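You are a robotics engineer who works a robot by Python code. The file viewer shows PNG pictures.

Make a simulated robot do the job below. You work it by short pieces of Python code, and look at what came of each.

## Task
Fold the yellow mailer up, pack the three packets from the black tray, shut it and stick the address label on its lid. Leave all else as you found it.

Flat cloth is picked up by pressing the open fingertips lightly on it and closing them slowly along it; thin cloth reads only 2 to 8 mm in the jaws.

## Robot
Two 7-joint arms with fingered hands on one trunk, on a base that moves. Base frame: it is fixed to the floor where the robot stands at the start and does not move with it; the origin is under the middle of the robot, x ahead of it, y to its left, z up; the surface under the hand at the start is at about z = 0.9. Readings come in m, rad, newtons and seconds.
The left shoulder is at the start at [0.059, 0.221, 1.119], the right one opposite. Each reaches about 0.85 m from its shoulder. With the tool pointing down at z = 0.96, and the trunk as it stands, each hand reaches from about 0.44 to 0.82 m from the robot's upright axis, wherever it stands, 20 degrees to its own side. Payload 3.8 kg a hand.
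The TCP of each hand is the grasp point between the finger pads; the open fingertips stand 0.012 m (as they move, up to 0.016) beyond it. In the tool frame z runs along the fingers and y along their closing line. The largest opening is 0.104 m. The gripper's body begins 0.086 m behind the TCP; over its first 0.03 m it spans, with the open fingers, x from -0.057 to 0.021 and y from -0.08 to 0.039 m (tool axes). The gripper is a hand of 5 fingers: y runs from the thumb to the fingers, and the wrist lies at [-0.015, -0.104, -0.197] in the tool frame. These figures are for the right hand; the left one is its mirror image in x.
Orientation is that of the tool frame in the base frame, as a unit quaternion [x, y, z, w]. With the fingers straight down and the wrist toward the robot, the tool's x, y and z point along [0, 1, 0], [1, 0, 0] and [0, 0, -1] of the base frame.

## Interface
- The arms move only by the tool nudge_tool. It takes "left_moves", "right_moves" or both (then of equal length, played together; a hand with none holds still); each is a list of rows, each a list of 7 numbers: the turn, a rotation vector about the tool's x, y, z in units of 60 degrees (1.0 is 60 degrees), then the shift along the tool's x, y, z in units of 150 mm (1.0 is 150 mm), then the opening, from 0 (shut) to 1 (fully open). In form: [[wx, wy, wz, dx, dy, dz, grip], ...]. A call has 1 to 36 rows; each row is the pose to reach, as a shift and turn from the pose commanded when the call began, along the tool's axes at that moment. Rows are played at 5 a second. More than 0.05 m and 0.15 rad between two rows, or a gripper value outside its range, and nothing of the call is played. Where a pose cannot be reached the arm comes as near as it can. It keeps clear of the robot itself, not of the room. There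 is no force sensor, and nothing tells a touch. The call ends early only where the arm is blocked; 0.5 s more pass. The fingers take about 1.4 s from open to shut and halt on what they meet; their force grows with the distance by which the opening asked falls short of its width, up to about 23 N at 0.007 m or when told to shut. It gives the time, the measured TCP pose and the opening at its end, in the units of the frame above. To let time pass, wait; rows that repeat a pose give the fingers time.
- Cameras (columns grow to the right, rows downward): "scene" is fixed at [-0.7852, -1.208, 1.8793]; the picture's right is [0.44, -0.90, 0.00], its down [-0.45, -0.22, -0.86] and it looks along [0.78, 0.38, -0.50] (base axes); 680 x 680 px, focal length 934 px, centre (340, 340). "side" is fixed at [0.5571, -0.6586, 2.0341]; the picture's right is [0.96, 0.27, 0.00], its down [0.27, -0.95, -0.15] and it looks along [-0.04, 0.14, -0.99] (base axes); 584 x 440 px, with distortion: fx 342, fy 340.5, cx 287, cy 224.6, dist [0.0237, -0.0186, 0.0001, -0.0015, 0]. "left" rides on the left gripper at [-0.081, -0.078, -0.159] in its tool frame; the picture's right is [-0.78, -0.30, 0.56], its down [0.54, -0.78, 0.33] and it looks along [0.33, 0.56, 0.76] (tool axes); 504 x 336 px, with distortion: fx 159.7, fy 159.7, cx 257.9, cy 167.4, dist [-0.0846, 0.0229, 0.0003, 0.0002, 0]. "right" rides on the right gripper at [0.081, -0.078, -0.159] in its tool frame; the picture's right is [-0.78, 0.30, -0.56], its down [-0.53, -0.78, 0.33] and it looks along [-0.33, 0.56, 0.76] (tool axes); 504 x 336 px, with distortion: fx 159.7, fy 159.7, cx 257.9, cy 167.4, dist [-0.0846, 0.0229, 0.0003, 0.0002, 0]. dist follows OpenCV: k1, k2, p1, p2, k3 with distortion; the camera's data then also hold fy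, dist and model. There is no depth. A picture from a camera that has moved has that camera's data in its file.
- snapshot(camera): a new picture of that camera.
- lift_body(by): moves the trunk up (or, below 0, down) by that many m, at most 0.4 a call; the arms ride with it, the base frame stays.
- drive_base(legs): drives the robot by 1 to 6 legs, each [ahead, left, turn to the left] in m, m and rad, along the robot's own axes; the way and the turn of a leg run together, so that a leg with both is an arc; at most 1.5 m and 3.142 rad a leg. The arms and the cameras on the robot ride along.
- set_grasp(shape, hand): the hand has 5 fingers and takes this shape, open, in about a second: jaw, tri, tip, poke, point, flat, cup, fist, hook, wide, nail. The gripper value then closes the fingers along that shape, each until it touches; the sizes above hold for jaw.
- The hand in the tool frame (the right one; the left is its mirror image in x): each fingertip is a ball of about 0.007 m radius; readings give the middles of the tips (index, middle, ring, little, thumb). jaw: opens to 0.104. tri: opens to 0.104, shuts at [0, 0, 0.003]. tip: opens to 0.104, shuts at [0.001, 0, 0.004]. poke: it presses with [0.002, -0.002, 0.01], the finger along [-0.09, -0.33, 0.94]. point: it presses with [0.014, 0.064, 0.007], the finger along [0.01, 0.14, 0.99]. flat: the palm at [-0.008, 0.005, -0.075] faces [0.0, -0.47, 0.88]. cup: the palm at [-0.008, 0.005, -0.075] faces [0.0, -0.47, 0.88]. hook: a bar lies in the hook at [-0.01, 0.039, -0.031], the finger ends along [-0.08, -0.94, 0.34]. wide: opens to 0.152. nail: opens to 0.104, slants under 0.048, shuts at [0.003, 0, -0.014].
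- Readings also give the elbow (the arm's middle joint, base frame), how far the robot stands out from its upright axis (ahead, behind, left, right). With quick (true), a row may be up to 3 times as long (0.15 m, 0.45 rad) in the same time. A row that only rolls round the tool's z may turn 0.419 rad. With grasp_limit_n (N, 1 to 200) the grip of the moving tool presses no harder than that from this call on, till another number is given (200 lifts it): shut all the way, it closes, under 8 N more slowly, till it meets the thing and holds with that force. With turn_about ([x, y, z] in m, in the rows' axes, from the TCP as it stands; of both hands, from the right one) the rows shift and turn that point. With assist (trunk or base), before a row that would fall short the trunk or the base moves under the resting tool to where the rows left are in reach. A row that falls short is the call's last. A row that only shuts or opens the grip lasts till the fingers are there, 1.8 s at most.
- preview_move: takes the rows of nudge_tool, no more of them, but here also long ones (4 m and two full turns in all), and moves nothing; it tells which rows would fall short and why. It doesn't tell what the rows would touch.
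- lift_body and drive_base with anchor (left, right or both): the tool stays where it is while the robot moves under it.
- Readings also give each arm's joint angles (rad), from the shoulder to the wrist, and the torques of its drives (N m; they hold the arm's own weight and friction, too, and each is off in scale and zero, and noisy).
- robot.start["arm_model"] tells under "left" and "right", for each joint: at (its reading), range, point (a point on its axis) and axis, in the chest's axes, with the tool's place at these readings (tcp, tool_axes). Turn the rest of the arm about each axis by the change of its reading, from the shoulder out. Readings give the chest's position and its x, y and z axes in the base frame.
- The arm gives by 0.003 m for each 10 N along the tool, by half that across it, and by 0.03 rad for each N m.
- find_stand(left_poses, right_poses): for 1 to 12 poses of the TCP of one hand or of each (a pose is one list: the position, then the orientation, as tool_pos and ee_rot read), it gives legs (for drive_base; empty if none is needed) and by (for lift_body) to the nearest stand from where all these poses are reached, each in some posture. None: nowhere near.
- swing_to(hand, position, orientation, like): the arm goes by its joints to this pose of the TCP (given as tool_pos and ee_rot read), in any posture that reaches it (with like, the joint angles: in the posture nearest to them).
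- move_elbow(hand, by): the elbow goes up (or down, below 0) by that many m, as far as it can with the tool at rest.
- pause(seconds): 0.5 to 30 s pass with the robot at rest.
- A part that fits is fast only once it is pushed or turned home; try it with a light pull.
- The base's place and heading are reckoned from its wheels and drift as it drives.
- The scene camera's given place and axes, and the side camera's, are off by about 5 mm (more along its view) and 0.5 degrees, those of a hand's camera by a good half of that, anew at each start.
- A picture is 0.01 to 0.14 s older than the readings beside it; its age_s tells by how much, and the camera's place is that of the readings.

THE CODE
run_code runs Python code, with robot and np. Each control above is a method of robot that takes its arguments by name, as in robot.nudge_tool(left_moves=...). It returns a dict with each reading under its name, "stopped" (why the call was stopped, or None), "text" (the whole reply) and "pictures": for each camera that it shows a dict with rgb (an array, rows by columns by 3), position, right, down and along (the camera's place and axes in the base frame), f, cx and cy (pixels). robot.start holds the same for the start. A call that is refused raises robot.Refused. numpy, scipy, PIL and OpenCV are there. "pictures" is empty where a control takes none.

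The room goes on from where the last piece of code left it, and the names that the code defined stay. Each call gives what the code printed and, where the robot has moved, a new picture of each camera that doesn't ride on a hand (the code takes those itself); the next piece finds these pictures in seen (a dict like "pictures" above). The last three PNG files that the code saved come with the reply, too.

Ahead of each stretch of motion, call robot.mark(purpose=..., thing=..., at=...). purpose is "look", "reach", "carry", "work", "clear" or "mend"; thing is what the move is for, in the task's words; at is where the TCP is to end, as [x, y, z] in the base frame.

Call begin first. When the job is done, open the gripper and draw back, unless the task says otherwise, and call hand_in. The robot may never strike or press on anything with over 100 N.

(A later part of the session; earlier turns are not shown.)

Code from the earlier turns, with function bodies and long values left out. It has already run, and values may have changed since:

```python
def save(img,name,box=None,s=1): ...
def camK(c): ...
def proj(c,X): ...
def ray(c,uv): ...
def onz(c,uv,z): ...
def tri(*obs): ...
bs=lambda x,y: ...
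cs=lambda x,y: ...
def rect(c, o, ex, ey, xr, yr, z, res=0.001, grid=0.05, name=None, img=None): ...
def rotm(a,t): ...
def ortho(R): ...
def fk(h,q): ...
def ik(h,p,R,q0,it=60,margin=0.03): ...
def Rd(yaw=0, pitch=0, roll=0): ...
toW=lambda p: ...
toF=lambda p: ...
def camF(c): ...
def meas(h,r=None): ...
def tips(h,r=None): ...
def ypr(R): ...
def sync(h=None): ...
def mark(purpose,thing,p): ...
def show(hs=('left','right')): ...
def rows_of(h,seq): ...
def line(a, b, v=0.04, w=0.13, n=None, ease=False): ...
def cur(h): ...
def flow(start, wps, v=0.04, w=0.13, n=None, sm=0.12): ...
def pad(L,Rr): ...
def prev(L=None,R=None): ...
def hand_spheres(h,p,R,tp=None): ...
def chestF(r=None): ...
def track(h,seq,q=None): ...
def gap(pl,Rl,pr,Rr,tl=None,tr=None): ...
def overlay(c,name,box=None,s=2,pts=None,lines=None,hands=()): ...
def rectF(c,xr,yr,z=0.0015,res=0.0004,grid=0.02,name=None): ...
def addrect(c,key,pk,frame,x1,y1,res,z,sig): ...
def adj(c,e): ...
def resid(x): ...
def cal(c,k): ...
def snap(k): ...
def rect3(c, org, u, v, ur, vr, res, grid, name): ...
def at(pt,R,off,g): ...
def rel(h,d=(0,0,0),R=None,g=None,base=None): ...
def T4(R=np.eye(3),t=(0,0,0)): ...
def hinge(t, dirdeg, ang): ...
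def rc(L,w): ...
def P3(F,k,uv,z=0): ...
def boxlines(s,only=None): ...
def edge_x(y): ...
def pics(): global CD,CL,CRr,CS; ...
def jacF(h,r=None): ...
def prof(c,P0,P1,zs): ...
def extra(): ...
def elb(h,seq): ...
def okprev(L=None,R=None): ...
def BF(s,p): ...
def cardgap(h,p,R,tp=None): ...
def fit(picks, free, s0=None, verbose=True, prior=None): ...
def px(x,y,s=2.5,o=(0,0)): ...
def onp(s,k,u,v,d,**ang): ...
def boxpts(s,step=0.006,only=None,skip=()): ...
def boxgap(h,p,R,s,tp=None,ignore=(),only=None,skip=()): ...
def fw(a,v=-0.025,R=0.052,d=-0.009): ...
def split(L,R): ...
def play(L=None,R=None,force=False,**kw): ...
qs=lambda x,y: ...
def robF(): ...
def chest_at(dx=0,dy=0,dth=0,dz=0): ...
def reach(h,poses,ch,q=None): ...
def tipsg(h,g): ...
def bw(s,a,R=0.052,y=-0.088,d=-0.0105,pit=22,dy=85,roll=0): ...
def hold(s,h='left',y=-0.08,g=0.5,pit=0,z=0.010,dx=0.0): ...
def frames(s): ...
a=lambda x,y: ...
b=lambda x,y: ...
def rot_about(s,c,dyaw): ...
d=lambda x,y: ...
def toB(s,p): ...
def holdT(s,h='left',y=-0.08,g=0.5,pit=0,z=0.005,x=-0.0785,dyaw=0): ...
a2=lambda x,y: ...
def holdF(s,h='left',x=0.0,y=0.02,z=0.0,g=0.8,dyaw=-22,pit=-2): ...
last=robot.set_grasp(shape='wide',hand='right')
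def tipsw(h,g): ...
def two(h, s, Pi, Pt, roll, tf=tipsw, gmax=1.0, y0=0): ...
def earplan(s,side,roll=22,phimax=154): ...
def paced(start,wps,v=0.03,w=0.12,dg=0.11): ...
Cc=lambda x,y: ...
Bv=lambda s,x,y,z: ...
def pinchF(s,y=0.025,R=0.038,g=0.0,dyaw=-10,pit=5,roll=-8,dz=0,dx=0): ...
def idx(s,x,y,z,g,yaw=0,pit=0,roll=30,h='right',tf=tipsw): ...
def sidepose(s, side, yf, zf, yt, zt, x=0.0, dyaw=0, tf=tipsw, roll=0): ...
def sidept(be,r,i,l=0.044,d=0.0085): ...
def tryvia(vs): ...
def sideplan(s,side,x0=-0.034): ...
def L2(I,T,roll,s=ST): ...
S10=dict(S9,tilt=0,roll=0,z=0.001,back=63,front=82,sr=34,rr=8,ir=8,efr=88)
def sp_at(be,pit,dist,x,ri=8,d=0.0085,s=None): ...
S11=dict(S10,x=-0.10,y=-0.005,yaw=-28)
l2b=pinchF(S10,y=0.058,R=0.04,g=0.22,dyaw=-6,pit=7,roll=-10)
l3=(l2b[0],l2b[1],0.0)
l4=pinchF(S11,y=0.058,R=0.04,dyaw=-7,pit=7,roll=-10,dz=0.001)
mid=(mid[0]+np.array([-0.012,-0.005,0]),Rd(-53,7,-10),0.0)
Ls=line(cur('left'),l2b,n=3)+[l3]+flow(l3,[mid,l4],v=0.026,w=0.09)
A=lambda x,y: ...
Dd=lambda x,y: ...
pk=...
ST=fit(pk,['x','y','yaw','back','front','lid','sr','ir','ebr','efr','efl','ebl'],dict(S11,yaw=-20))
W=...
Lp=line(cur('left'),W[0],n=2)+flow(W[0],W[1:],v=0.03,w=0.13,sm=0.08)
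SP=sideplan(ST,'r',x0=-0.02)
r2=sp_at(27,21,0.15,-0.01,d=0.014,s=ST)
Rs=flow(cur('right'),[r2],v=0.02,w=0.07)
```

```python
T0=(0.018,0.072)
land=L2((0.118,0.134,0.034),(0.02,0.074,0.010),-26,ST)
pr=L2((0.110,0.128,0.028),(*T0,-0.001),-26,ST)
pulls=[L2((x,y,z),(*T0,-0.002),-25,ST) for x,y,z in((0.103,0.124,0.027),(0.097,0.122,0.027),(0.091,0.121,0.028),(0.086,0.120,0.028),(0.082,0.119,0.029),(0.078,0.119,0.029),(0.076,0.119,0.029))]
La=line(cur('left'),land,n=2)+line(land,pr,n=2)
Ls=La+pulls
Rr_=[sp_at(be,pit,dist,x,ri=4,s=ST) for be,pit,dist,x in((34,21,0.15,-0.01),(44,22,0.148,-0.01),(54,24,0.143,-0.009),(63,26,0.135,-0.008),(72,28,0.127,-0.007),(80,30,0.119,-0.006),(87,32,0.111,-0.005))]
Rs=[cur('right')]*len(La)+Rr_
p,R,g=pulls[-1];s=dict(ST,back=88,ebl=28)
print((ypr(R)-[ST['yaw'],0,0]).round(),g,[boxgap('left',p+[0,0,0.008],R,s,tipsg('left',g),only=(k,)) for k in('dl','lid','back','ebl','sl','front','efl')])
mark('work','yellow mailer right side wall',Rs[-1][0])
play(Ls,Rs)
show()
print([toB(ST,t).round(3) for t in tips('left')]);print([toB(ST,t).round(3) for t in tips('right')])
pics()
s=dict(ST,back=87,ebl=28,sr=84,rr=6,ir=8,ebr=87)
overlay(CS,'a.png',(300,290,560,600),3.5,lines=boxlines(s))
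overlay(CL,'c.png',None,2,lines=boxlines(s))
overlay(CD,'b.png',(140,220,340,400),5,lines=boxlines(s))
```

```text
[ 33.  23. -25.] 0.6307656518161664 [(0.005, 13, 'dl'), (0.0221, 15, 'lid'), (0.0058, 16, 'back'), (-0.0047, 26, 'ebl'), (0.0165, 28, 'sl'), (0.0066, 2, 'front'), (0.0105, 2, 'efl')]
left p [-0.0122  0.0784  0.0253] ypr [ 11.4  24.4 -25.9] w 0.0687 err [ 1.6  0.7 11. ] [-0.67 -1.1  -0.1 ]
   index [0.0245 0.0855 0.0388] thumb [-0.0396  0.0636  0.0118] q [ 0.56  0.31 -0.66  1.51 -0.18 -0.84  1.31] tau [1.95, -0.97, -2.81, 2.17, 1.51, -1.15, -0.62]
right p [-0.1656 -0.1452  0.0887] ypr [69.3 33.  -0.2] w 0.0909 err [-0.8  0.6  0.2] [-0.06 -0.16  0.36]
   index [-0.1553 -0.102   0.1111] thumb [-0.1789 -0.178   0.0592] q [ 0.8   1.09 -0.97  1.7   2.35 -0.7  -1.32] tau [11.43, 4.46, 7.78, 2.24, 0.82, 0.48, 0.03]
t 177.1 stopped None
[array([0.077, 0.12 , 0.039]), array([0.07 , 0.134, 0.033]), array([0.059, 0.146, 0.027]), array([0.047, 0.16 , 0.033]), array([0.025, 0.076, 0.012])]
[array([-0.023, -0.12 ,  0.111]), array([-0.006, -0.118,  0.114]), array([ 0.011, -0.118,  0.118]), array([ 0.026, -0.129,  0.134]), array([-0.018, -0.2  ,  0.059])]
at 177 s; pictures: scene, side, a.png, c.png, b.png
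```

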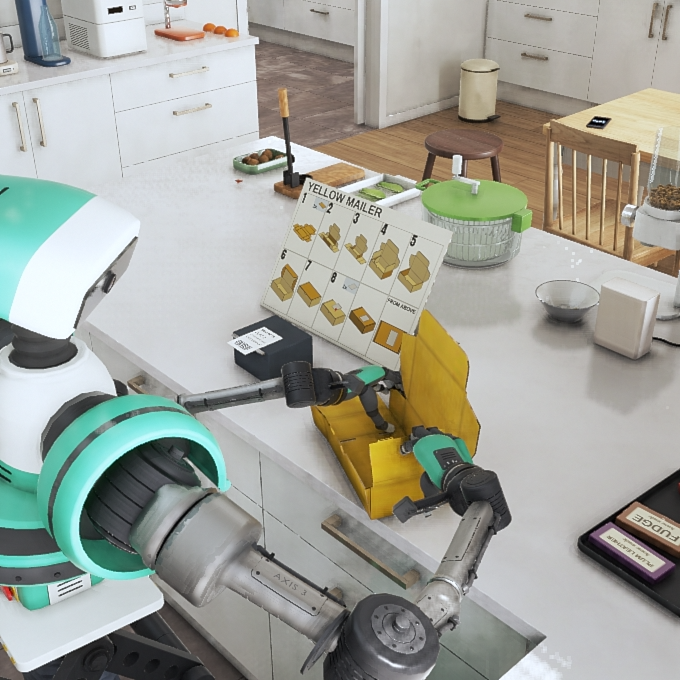

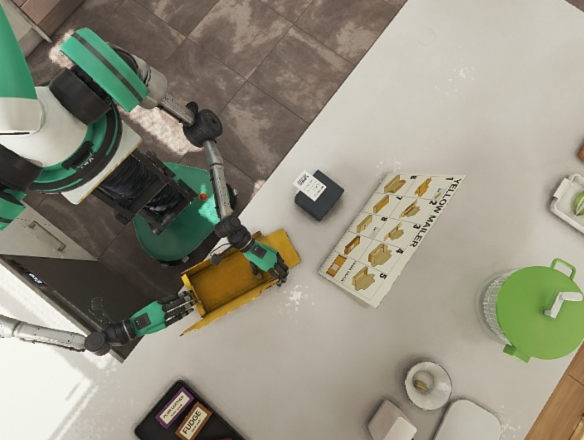

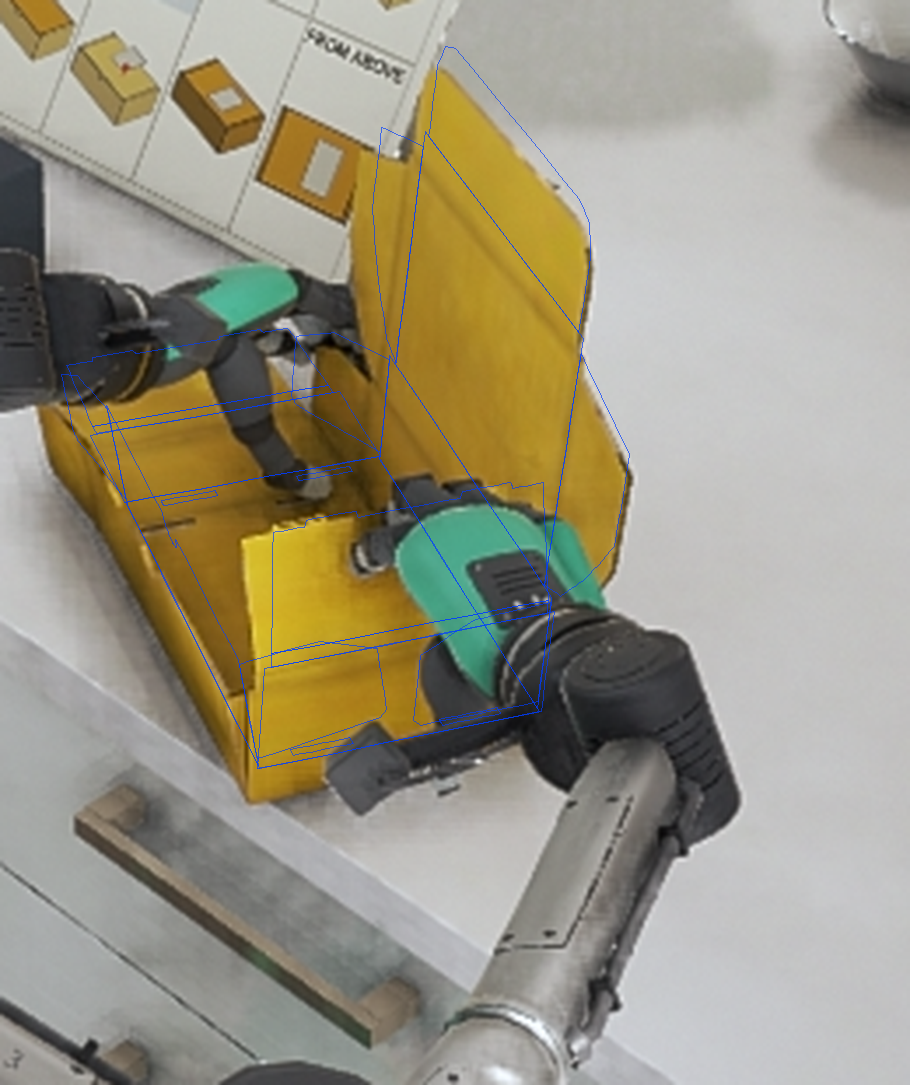

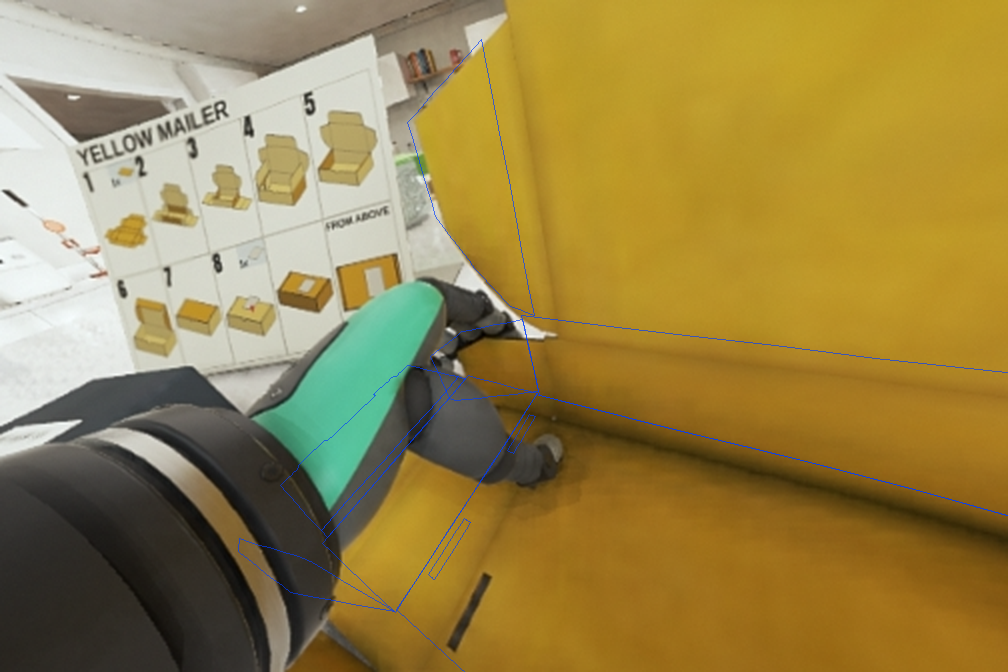

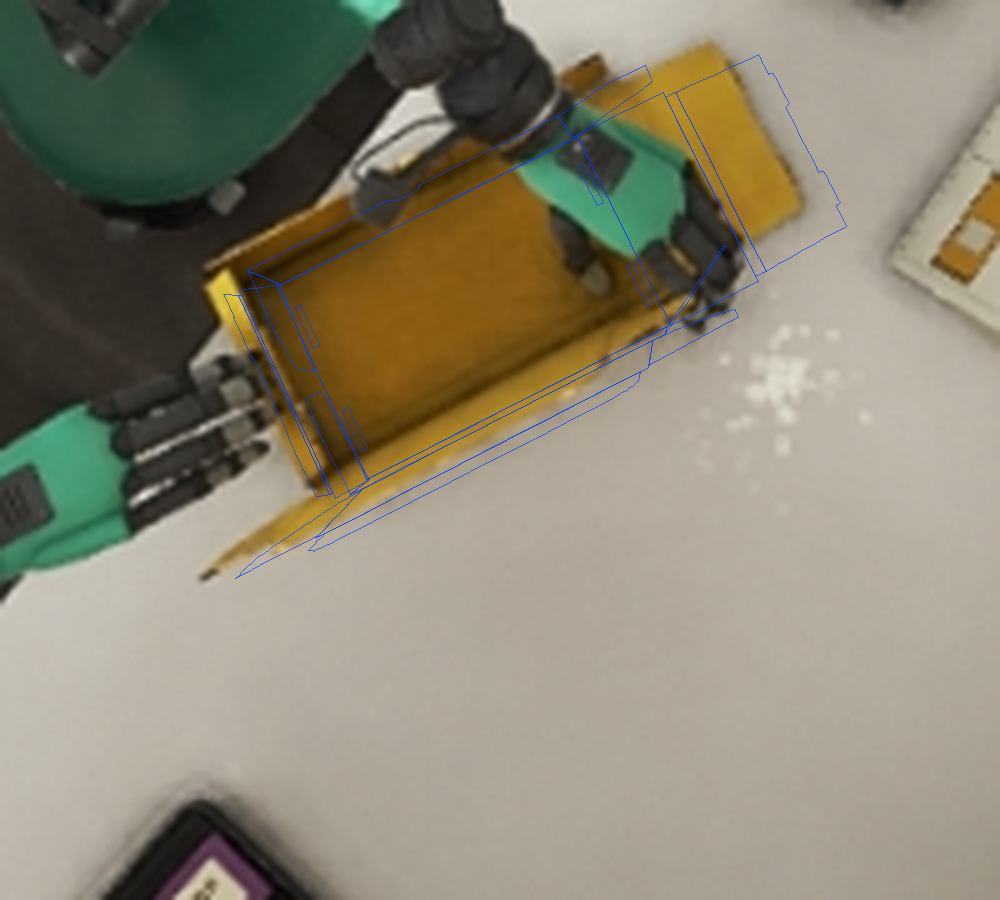

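```python
save(CRr['rgb'],'a.png',(150,80,400,260),4.4)
pk=[(CS,'base',(-0.0365,0.1018),A(168,526)),(CS,'lid',(0,0.097),A(375,381)),(CS,'lid',(0.134,0.097),A(412,155)),(CS,'lid',(0.134,-0.097),A(584,378)),(CS,'front',(0.0635,0.1057),A(228,694)),(CS,'ir',(0.0603,-0.0635),A(242,538)),(CS,'dl',(0.054,-0.108),A(361,148)),(CS,'dr',(0.054,0.108),A(631,478)),(CS,'base',(-0.0685,-0.108),A(248,803)),(CS,'sr',(0.0632,-0.0695),A(251,700)),
(CD,'il',(0.0603,0.0635),Dd(712,42)),(CD,'il',(0.0603,-0.0635),Dd(803,208)),(CD,'dr',(0.054,0.108),Dd(202,578)),(CD,'efl',(0.0638,0.045),Dd(597,56)),(CD,'front',(0.0635,0.1057),Dd(205,270)),(CD,'ir',(0.0603,-0.0635),Dd(230,268)),
(CL,'base',(-0.0365,0.1018),b(470,612)),(CL,'lid',(0,0.097),b(556,335))]
S12=fit(pk,['x','y','yaw','back','front','lid','sr','ir','efl','roll','z'],dict(ST,back=86,ebl=15,sr=88,rr=15,ir=15,ebr=89))
print([toB(S12,t).round(3) for t in tips('left')]);print([toB(S12,t).round(3) for t in tips('right')])
overlay(CS,'b.png',(300,290,560,600),3.5,lines=boxlines(S12))
overlay(CRr,'c.png',(150,80,400,260),4.4,lines=boxlines(S12))
```

```text
{'x': -0.1125, 'y': -0.0136, 'yaw': -19.5905, 'back': 85.5622, 'front': 80.5751, 'lid': -0.5329, 'sr': 88.5731, 'ir': 18.8257, 'efl': -8.4303, 'roll': -0.0301, 'z': 0.0029} res [0.6 2.5 0.7 4.6 0.5 1.1 1.2 0.6 1.  1.3 0.1 0.7 1.7 0.2 0.7 0.2 3.  0.9]
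[array([0.096, 0.139, 0.039]), array([0.089, 0.153, 0.033]), array([0.079, 0.166, 0.027]), array([0.067, 0.18 , 0.033]), array([0.043, 0.097, 0.012])]
[array([-0.011, -0.098,  0.111]), array([ 0.006, -0.096,  0.114]), array([ 0.023, -0.096,  0.118]), array([ 0.038, -0.107,  0.134]), array([-0.007, -0.177,  0.059])]
at 177 s; pictures: a.png, b.png, c.png
```

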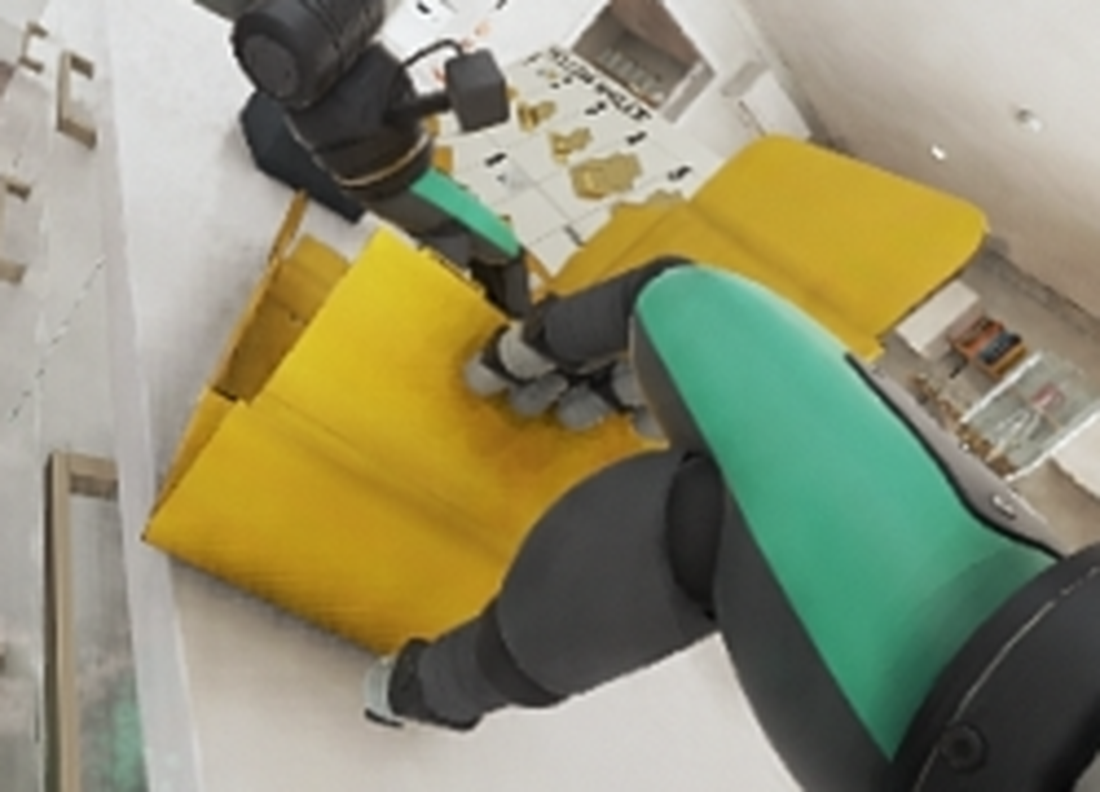

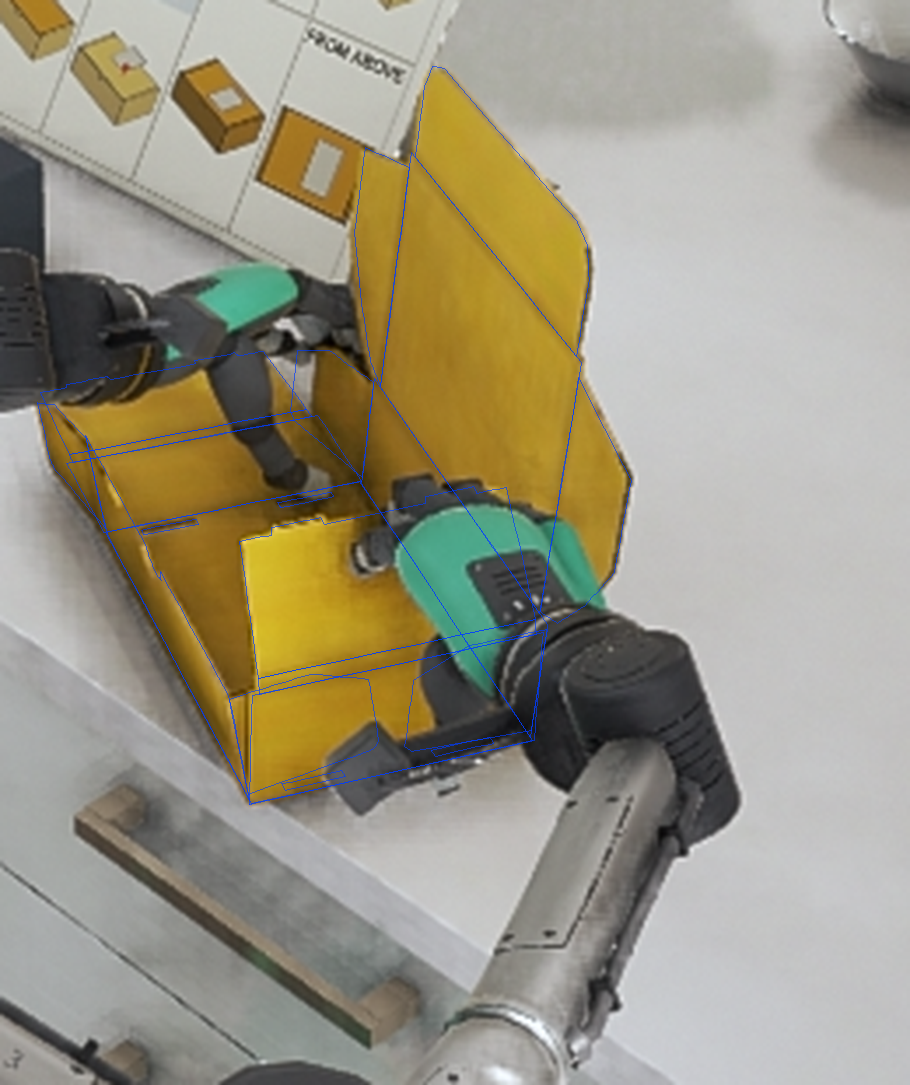

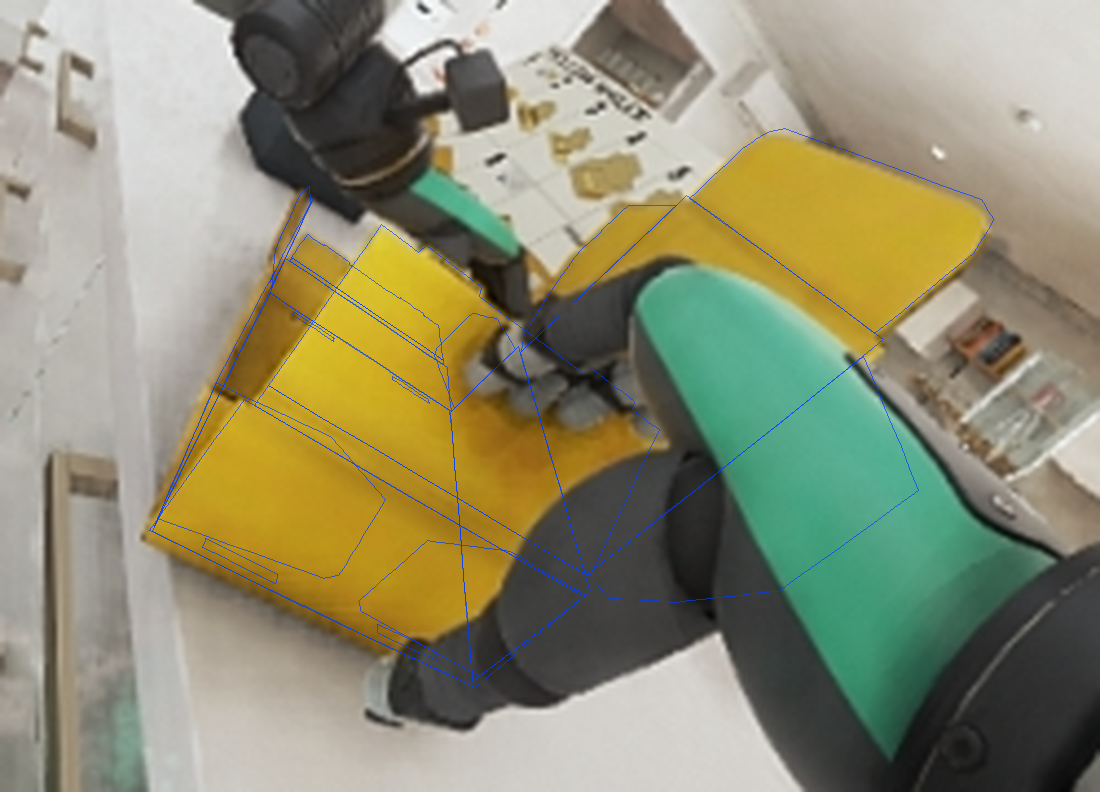

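```python
ST=dict(S12,roll=0,z=0.001)
SP=sideplan(ST,'r')
W=[e[0] for e in SP[9:13]]
sq=paced(cur('right'),W,v=0.016,w=0.09,dg=0.09)
print(len(sq),[gap(*meas('left'),p,R,None,tipsw('right',g))[0] for p,R,g in sq],[boxgap('right',p,R,ST,tipsw('right',g),only=('lid','dr','back'))[0] for p,R,g in sq])
mark('work','yellow mailer right inner wall',sq[-1][0])
play(None,sq)
show()
print([toB(ST,t).round(3) for t in tips('right')],last['right_fingertips'])
pics()
s=SP[12][1]
overlay(CS,'a.png',(300,290,560,600),3.5,lines=boxlines(s))
overlay(CRr,'b.png',(150,80,400,260),4.4,lines=boxlines(s))
overlay(CD,'c.png',(150,230,300,350),7,lines=None)
```

```text
10 [0.0962, 0.0874, 0.0784, 0.0737, 0.0695, 0.0703, 0.0706, 0.0717, 0.0739, 0.0748] [0.0337, 0.0338, 0.0341, 0.0321, 0.0301, 0.0295, 0.029, 0.0286, 0.0282, 0.0277]
left p [-0.0137  0.0777  0.0206] ypr [ 11.7  24.  -25.4] w 0.0438 err [0.1 0.  6.3] [-0.33 -0.59 -0.08]
   index [0.0151 0.0817 0.0307] thumb [-0.0345  0.0664  0.0101] q [ 0.55  0.3  -0.66  1.51 -0.19 -0.84  1.31] tau [8.4, -0.19, 1.86, 3.93, 0.01, -0.03, -0.27]
right p [-0.1531 -0.0999  0.0432] ypr [70.5  4.1 -0.4] w 0.0355 err [-1.9  1.6  0.6] [-0.24 -0.3   0.14]
   index [-0.1511 -0.0758  0.0402] thumb [-0.1608 -0.1225  0.0398] q [ 1.26  0.84 -1.42  1.62  1.72 -0.84 -0.64] tau [14.29, 2.01, 7.79, 0.37, 0.12, 0.37, -0.02]
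t 179.7 stopped None
[array([-0.015, -0.072,  0.04 ]), array([ 0.002, -0.07 ,  0.041]), array([ 0.018, -0.075,  0.045]), array([ 0.034, -0.075,  0.057]), array([-0.009, -0.119,  0.04 ])] [[0.0061, 0.0231, 0.0046], [-0.0116, 0.0243, 0.0038], [-0.0276, 0.0204, -0.0001], [-0.0434, 0.0212, -0.0116], [-0.0003, -0.024, 0.0017]]
at 180 s; pictures: scene, side, a.png, b.png, c.png
```

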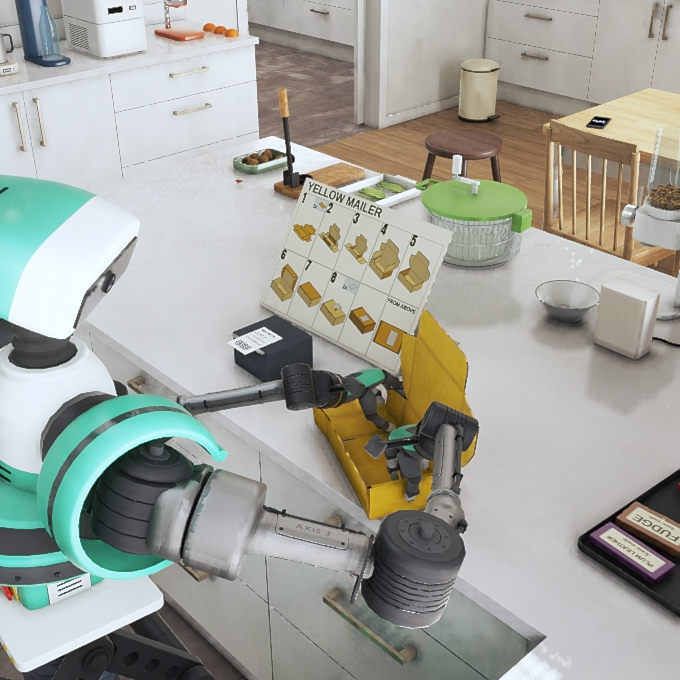

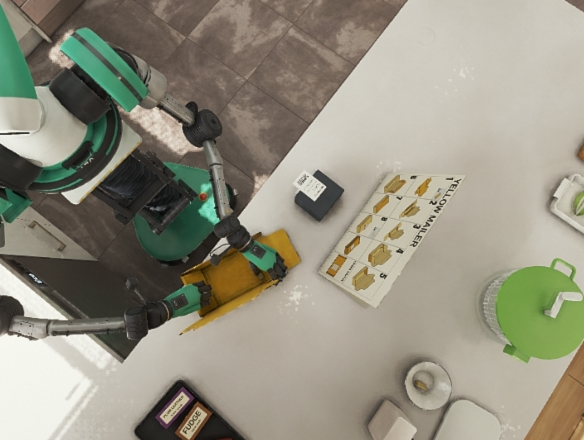

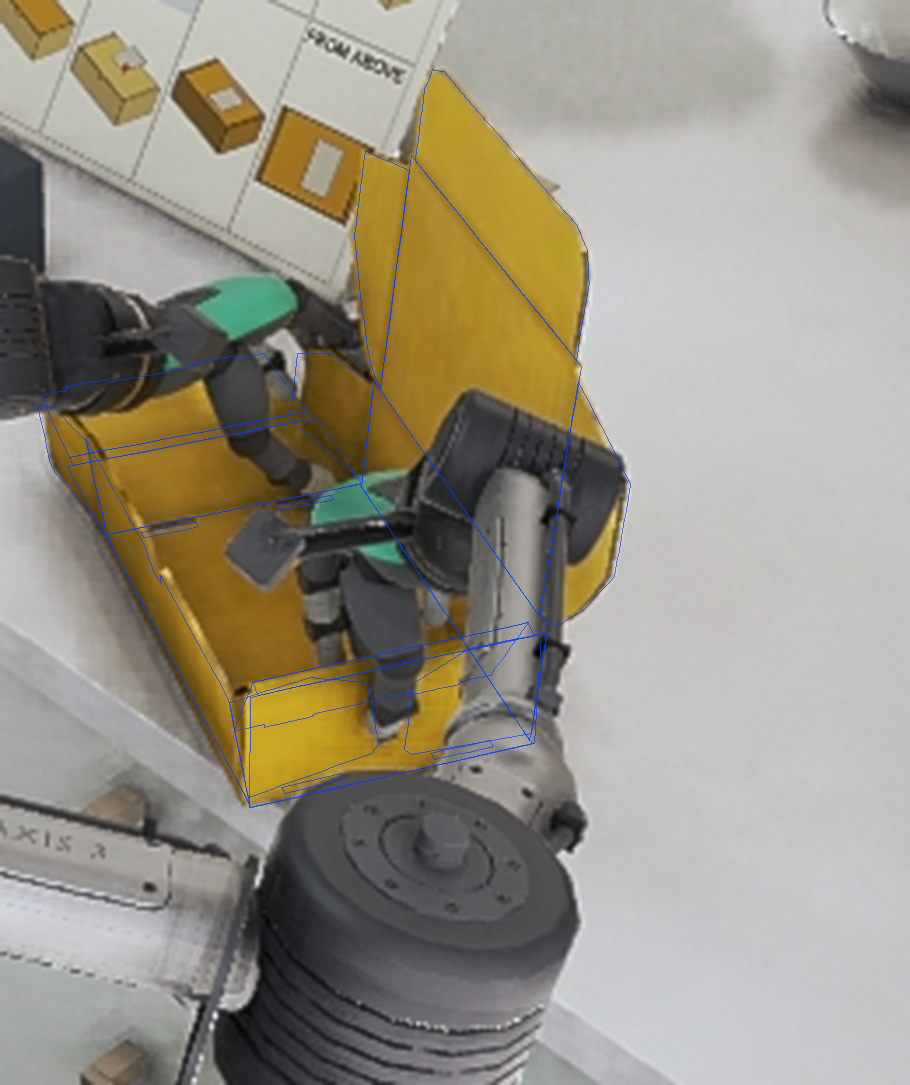

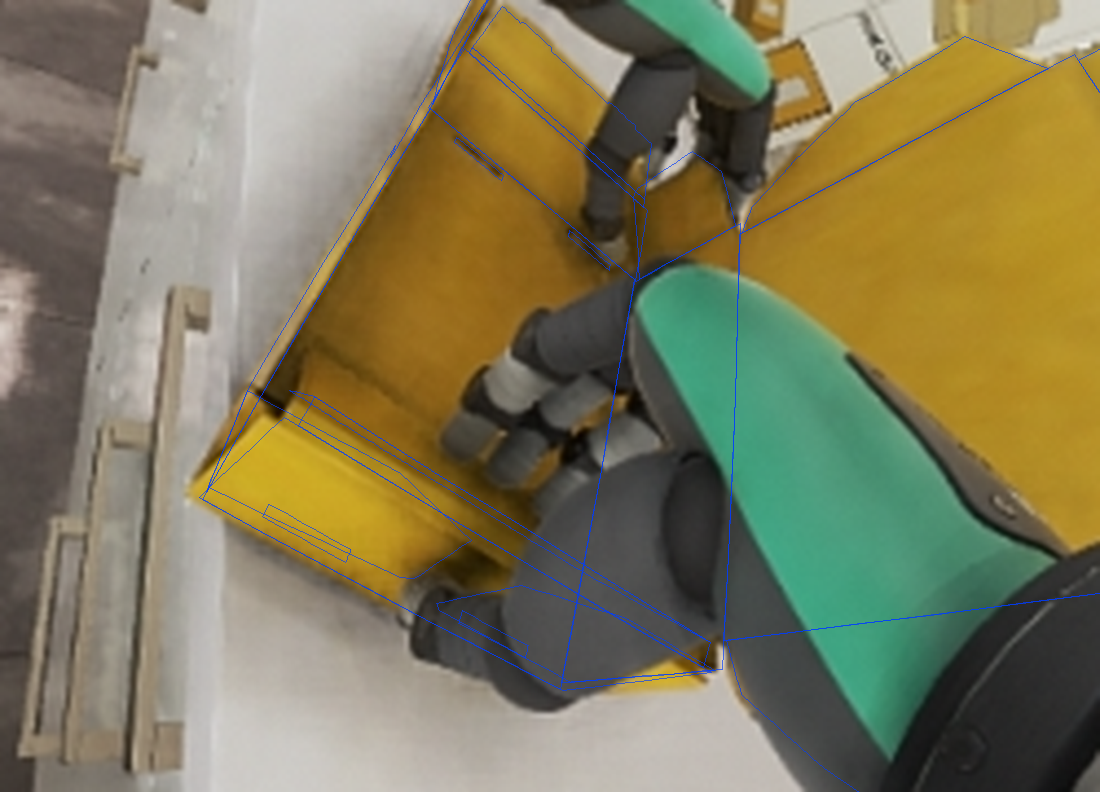

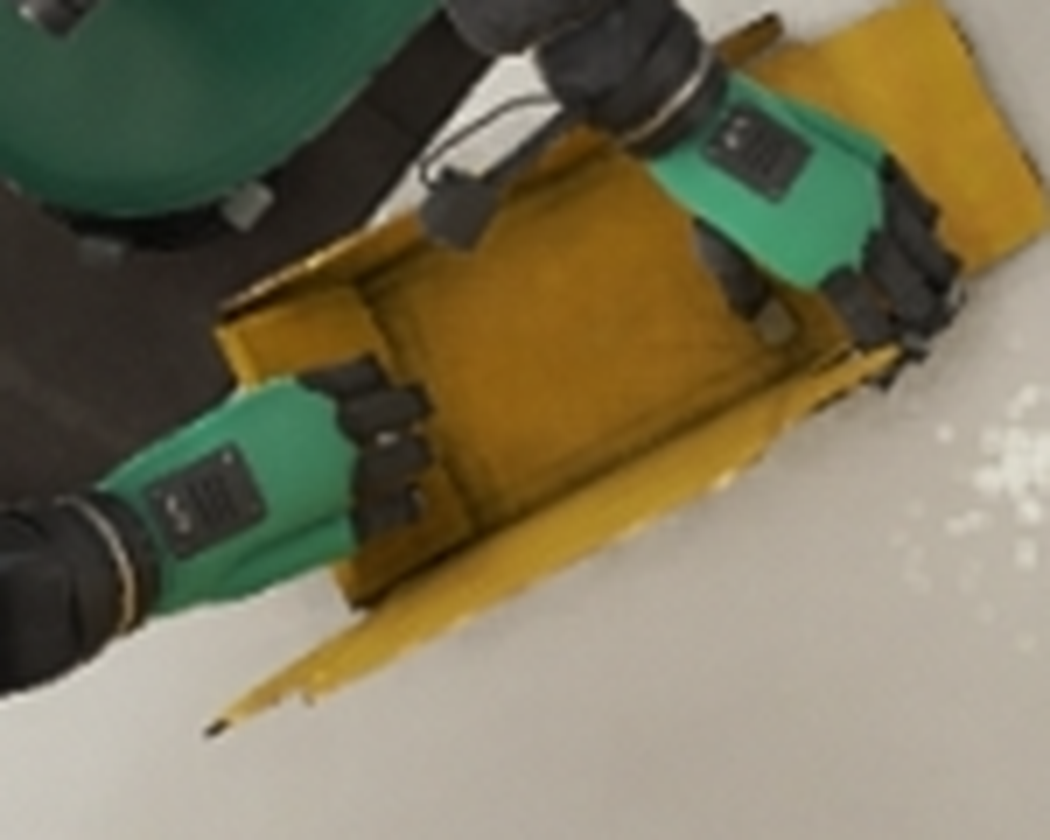

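```python
Rp=Rd(ST['yaw']+90,2,0)
w1=(BF(ST,(-0.007,-0.100,0.036)),Rp,0.11)
w2=(BF(ST,(-0.007,-0.1035,0.032)),Rp,0.05)
w3=(BF(ST,(-0.007,-0.1045,0.031)),Rp,0.0)
w4=(BF(ST,(-0.007,-0.1045,0.025)),Rp,0.0)
sq=[w1,w2,w3,w3]+line(w3,w4,n=2)
mark('work','yellow mailer right inner wall',w4[0])
play(None,sq)
show()
print(last['text'][:600])
print([toB(ST,t).round(3) for t in tips('right')],last['right_fingertips'])
pics()
s=dict(ST,sr=90,rr=90,ir=90,front=86,back=87)
overlay(CS,'a.png',(330,420,480,540),7,lines=None)
overlay(CRr,'b.png',(170,120,340,260),6.5,lines=None)
overlay(CD,'c.png',(160,250,240,330),12,lines=boxlines(s))
```

```text
left p [-0.0139  0.0777  0.0205] ypr [ 11.8  23.9 -25.3] w 0.0438 err [-0.1  0.   6.2] [-0.2  -0.5   0.03]
   index [0.0149 0.0817 0.0306] thumb [-0.0348  0.0664  0.01  ] q [ 0.55  0.3  -0.66  1.5  -0.19 -0.84  1.31] tau [8.74, -0.5, 1.83, 4.36, 0.05, -0.04, -0.24]
right p [-0.1557 -0.1067  0.0307] ypr [70.6  2.5 -0.3] w 0.0213 err [-1.5  3.   5.7] [ 0.36 -0.46  0.19]
   index [-0.1561 -0.0899  0.0273] thumb [-0.1594 -0.1193  0.0297] q [ 1.25  0.84 -1.43  1.61  1.71 -0.85 -0.64] tau [9.44, 3.16, 3.43, -0.82, -0.65, -0.54, -0.13]
t 181.6 stopped None
t: 181.6
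left_tool_pos: [0.4975, -0.6895, 0.9215]
left_ee_rot: [0.728, 0.62, -0.046, 0.291]
left_gripper_width: 0.0438
left_shape: jaw
left_fingertips: [[-0.0061, 0.0299, 0.0042], [0.0112, 0.0286, 0.0037], [0.0269, 0.0385, 0.0003], [0.0428, 0.0268, -0.0131], [-0.0017, -0.0258, 0.0021]]
left_joint angles: [0.553, 0.304, -0.661, 1.504, -0.188, -0.84, 1.312]
left_joint torques: [8.74, -0.5, 1.83, 4.36, 0.05, -0.04, -0.24]
left_elbow: [0.1757, -0.2963, 1.0111]
right_tool_pos: [0.2885, -0.7917, 0.9317]
right_ee_rot: [0.389, 0.921, 0.019, 0.011]
right_gripper_width: 0.0213
right_shape: wide
right_fi
[array([-0.015, -0.086,  0.027]), array([ 0.002, -0.086,  0.028]), array([ 0.018, -0.087,  0.032]), array([ 0.033, -0.089,  0.044]), array([-0.009, -0.115,  0.03 ])] [[0.006, 0.0156, 0.0041], [-0.011, 0.0162, 0.0033], [-0.0274, 0.0155, 0.0], [-0.0424, 0.0138, -0.0121], [-0.0006, -0.0131, 0.0004]]
at 182 s; pictures: scene, side, a.png, b.png, c.png
```

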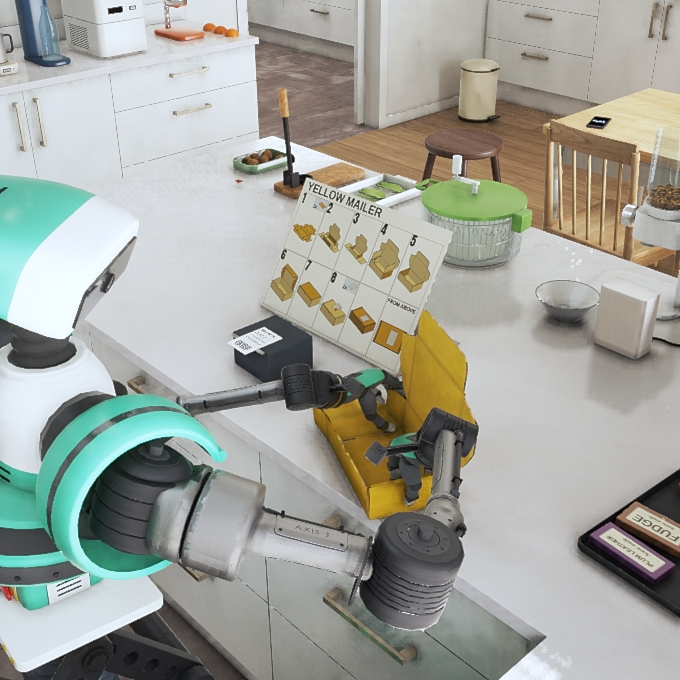

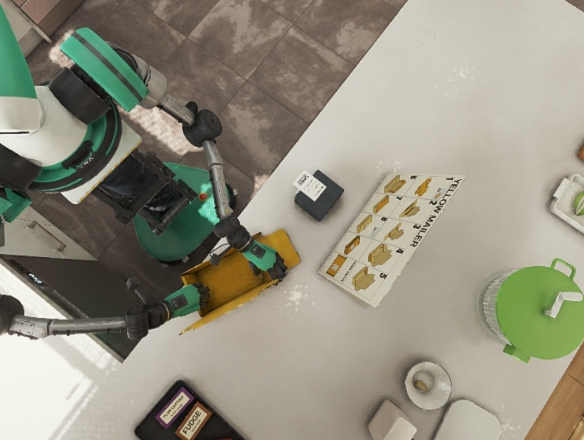

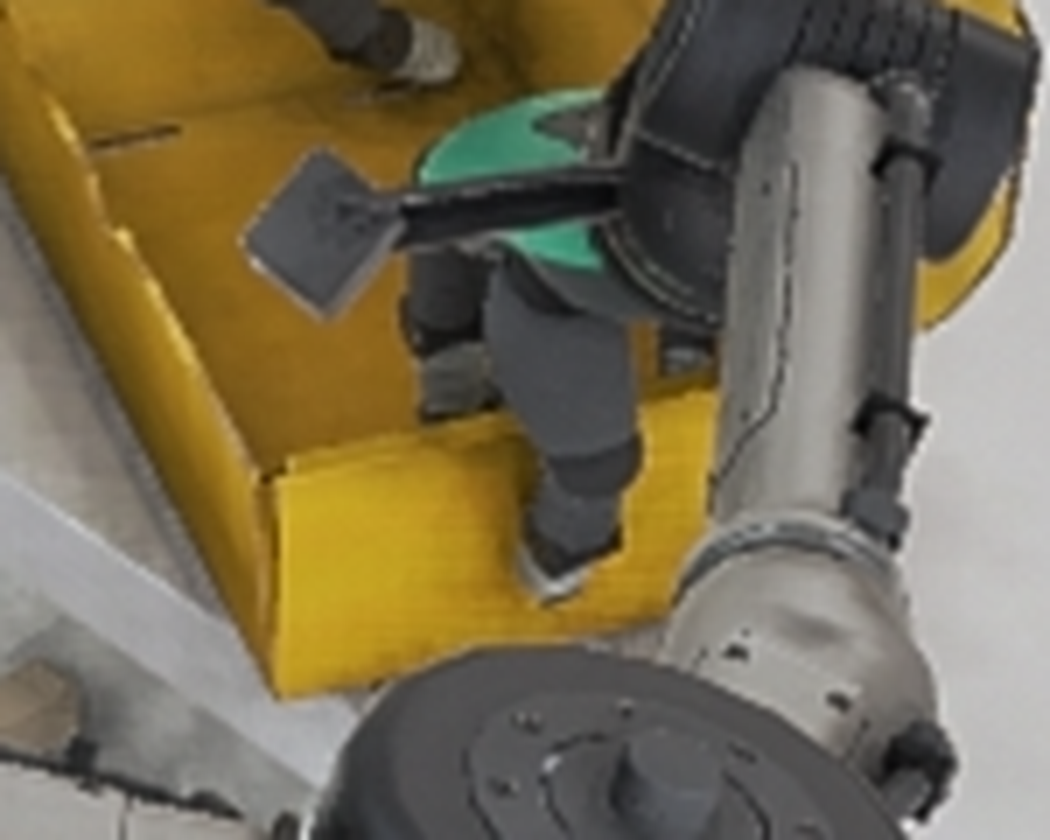

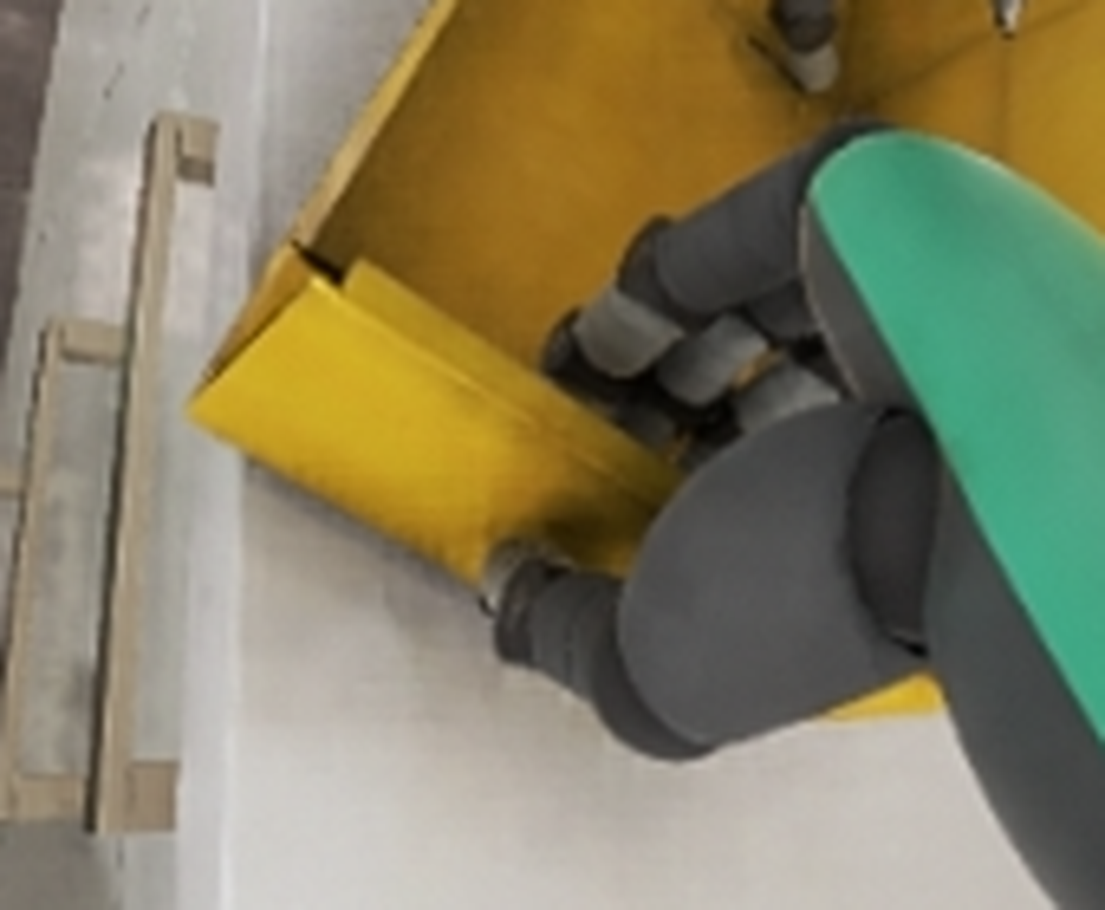

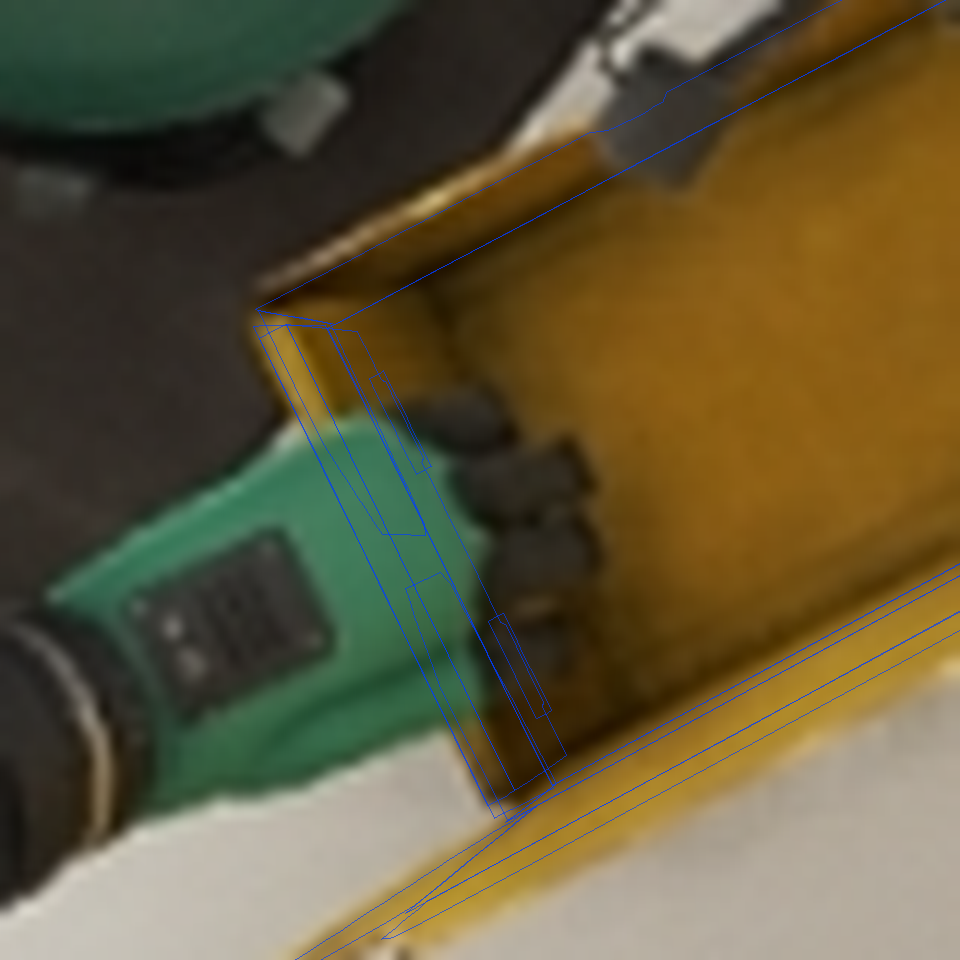

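```python
w5=(BF(ST,(-0.007,-0.1045,0.031)),Rd(ST['yaw']+90,6,0),0.0)
w6=(BF(ST,(-0.007,-0.1050,0.0325)),Rd(ST['yaw']+90,12,0),0.0)
mark('work','yellow mailer right inner wall',w6[0])
play(None,[w5,w6,w6])
show()
print([toB(ST,t).round(4) for t in tips('right')],last['right_fingertips'])
pics()
overlay(CS,'a.png',(330,420,480,540),7,lines=None)
overlay(CRr,'b.png',(170,120,340,260),6.5,lines=None)
overlay(CD,'c.png',(160,250,240,330),12,lines=boxlines(s))
```

```text
left p [-0.0135  0.0777  0.0205] ypr [ 11.7  23.9 -25.3] w 0.0438 err [ 0.3 -0.   6.2] [-0.19 -0.54 -0.05]
   index [0.0153 0.0816 0.0306] thumb [-0.0344  0.0664  0.01  ] q [ 0.55  0.3  -0.66  1.51 -0.19 -0.84  1.31] tau [8.66, -0.88, 1.3, 4.19, 0.07, 0.15, -0.21]
right p [-0.1566 -0.1104  0.0315] ypr [70.6 11.6  0.2] w 0.0125 err [-2.3 -0.3 -1. ] [-0.28  0.29  0.2 ]
   index [-0.1586 -0.0991  0.0309] thumb [-0.1606 -0.1184  0.0284] q [ 1.13  0.91 -1.34  1.62  1.87 -0.75 -0.83] tau [14.46, 0.9, 8.9, 1.91, 0.73, 1.33, 0.05]
t 182.8 stopped None
[array([-0.0147, -0.096 ,  0.0309]), array([ 0.0017, -0.0954,  0.0314]), array([ 0.0195, -0.0952,  0.0347]), array([ 0.033 , -0.0976,  0.0472]), array([-0.0101, -0.1149,  0.0284])] [[0.0056, 0.0097, 0.0026], [-0.0108, 0.0103, 0.0022], [-0.0286, 0.0112, -0.0011], [-0.042, 0.0113, -0.0138], [0.0011, -0.0093, 0.0013]]
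at 183 s; pictures: scene, side, a.png, b.png, c.png
```

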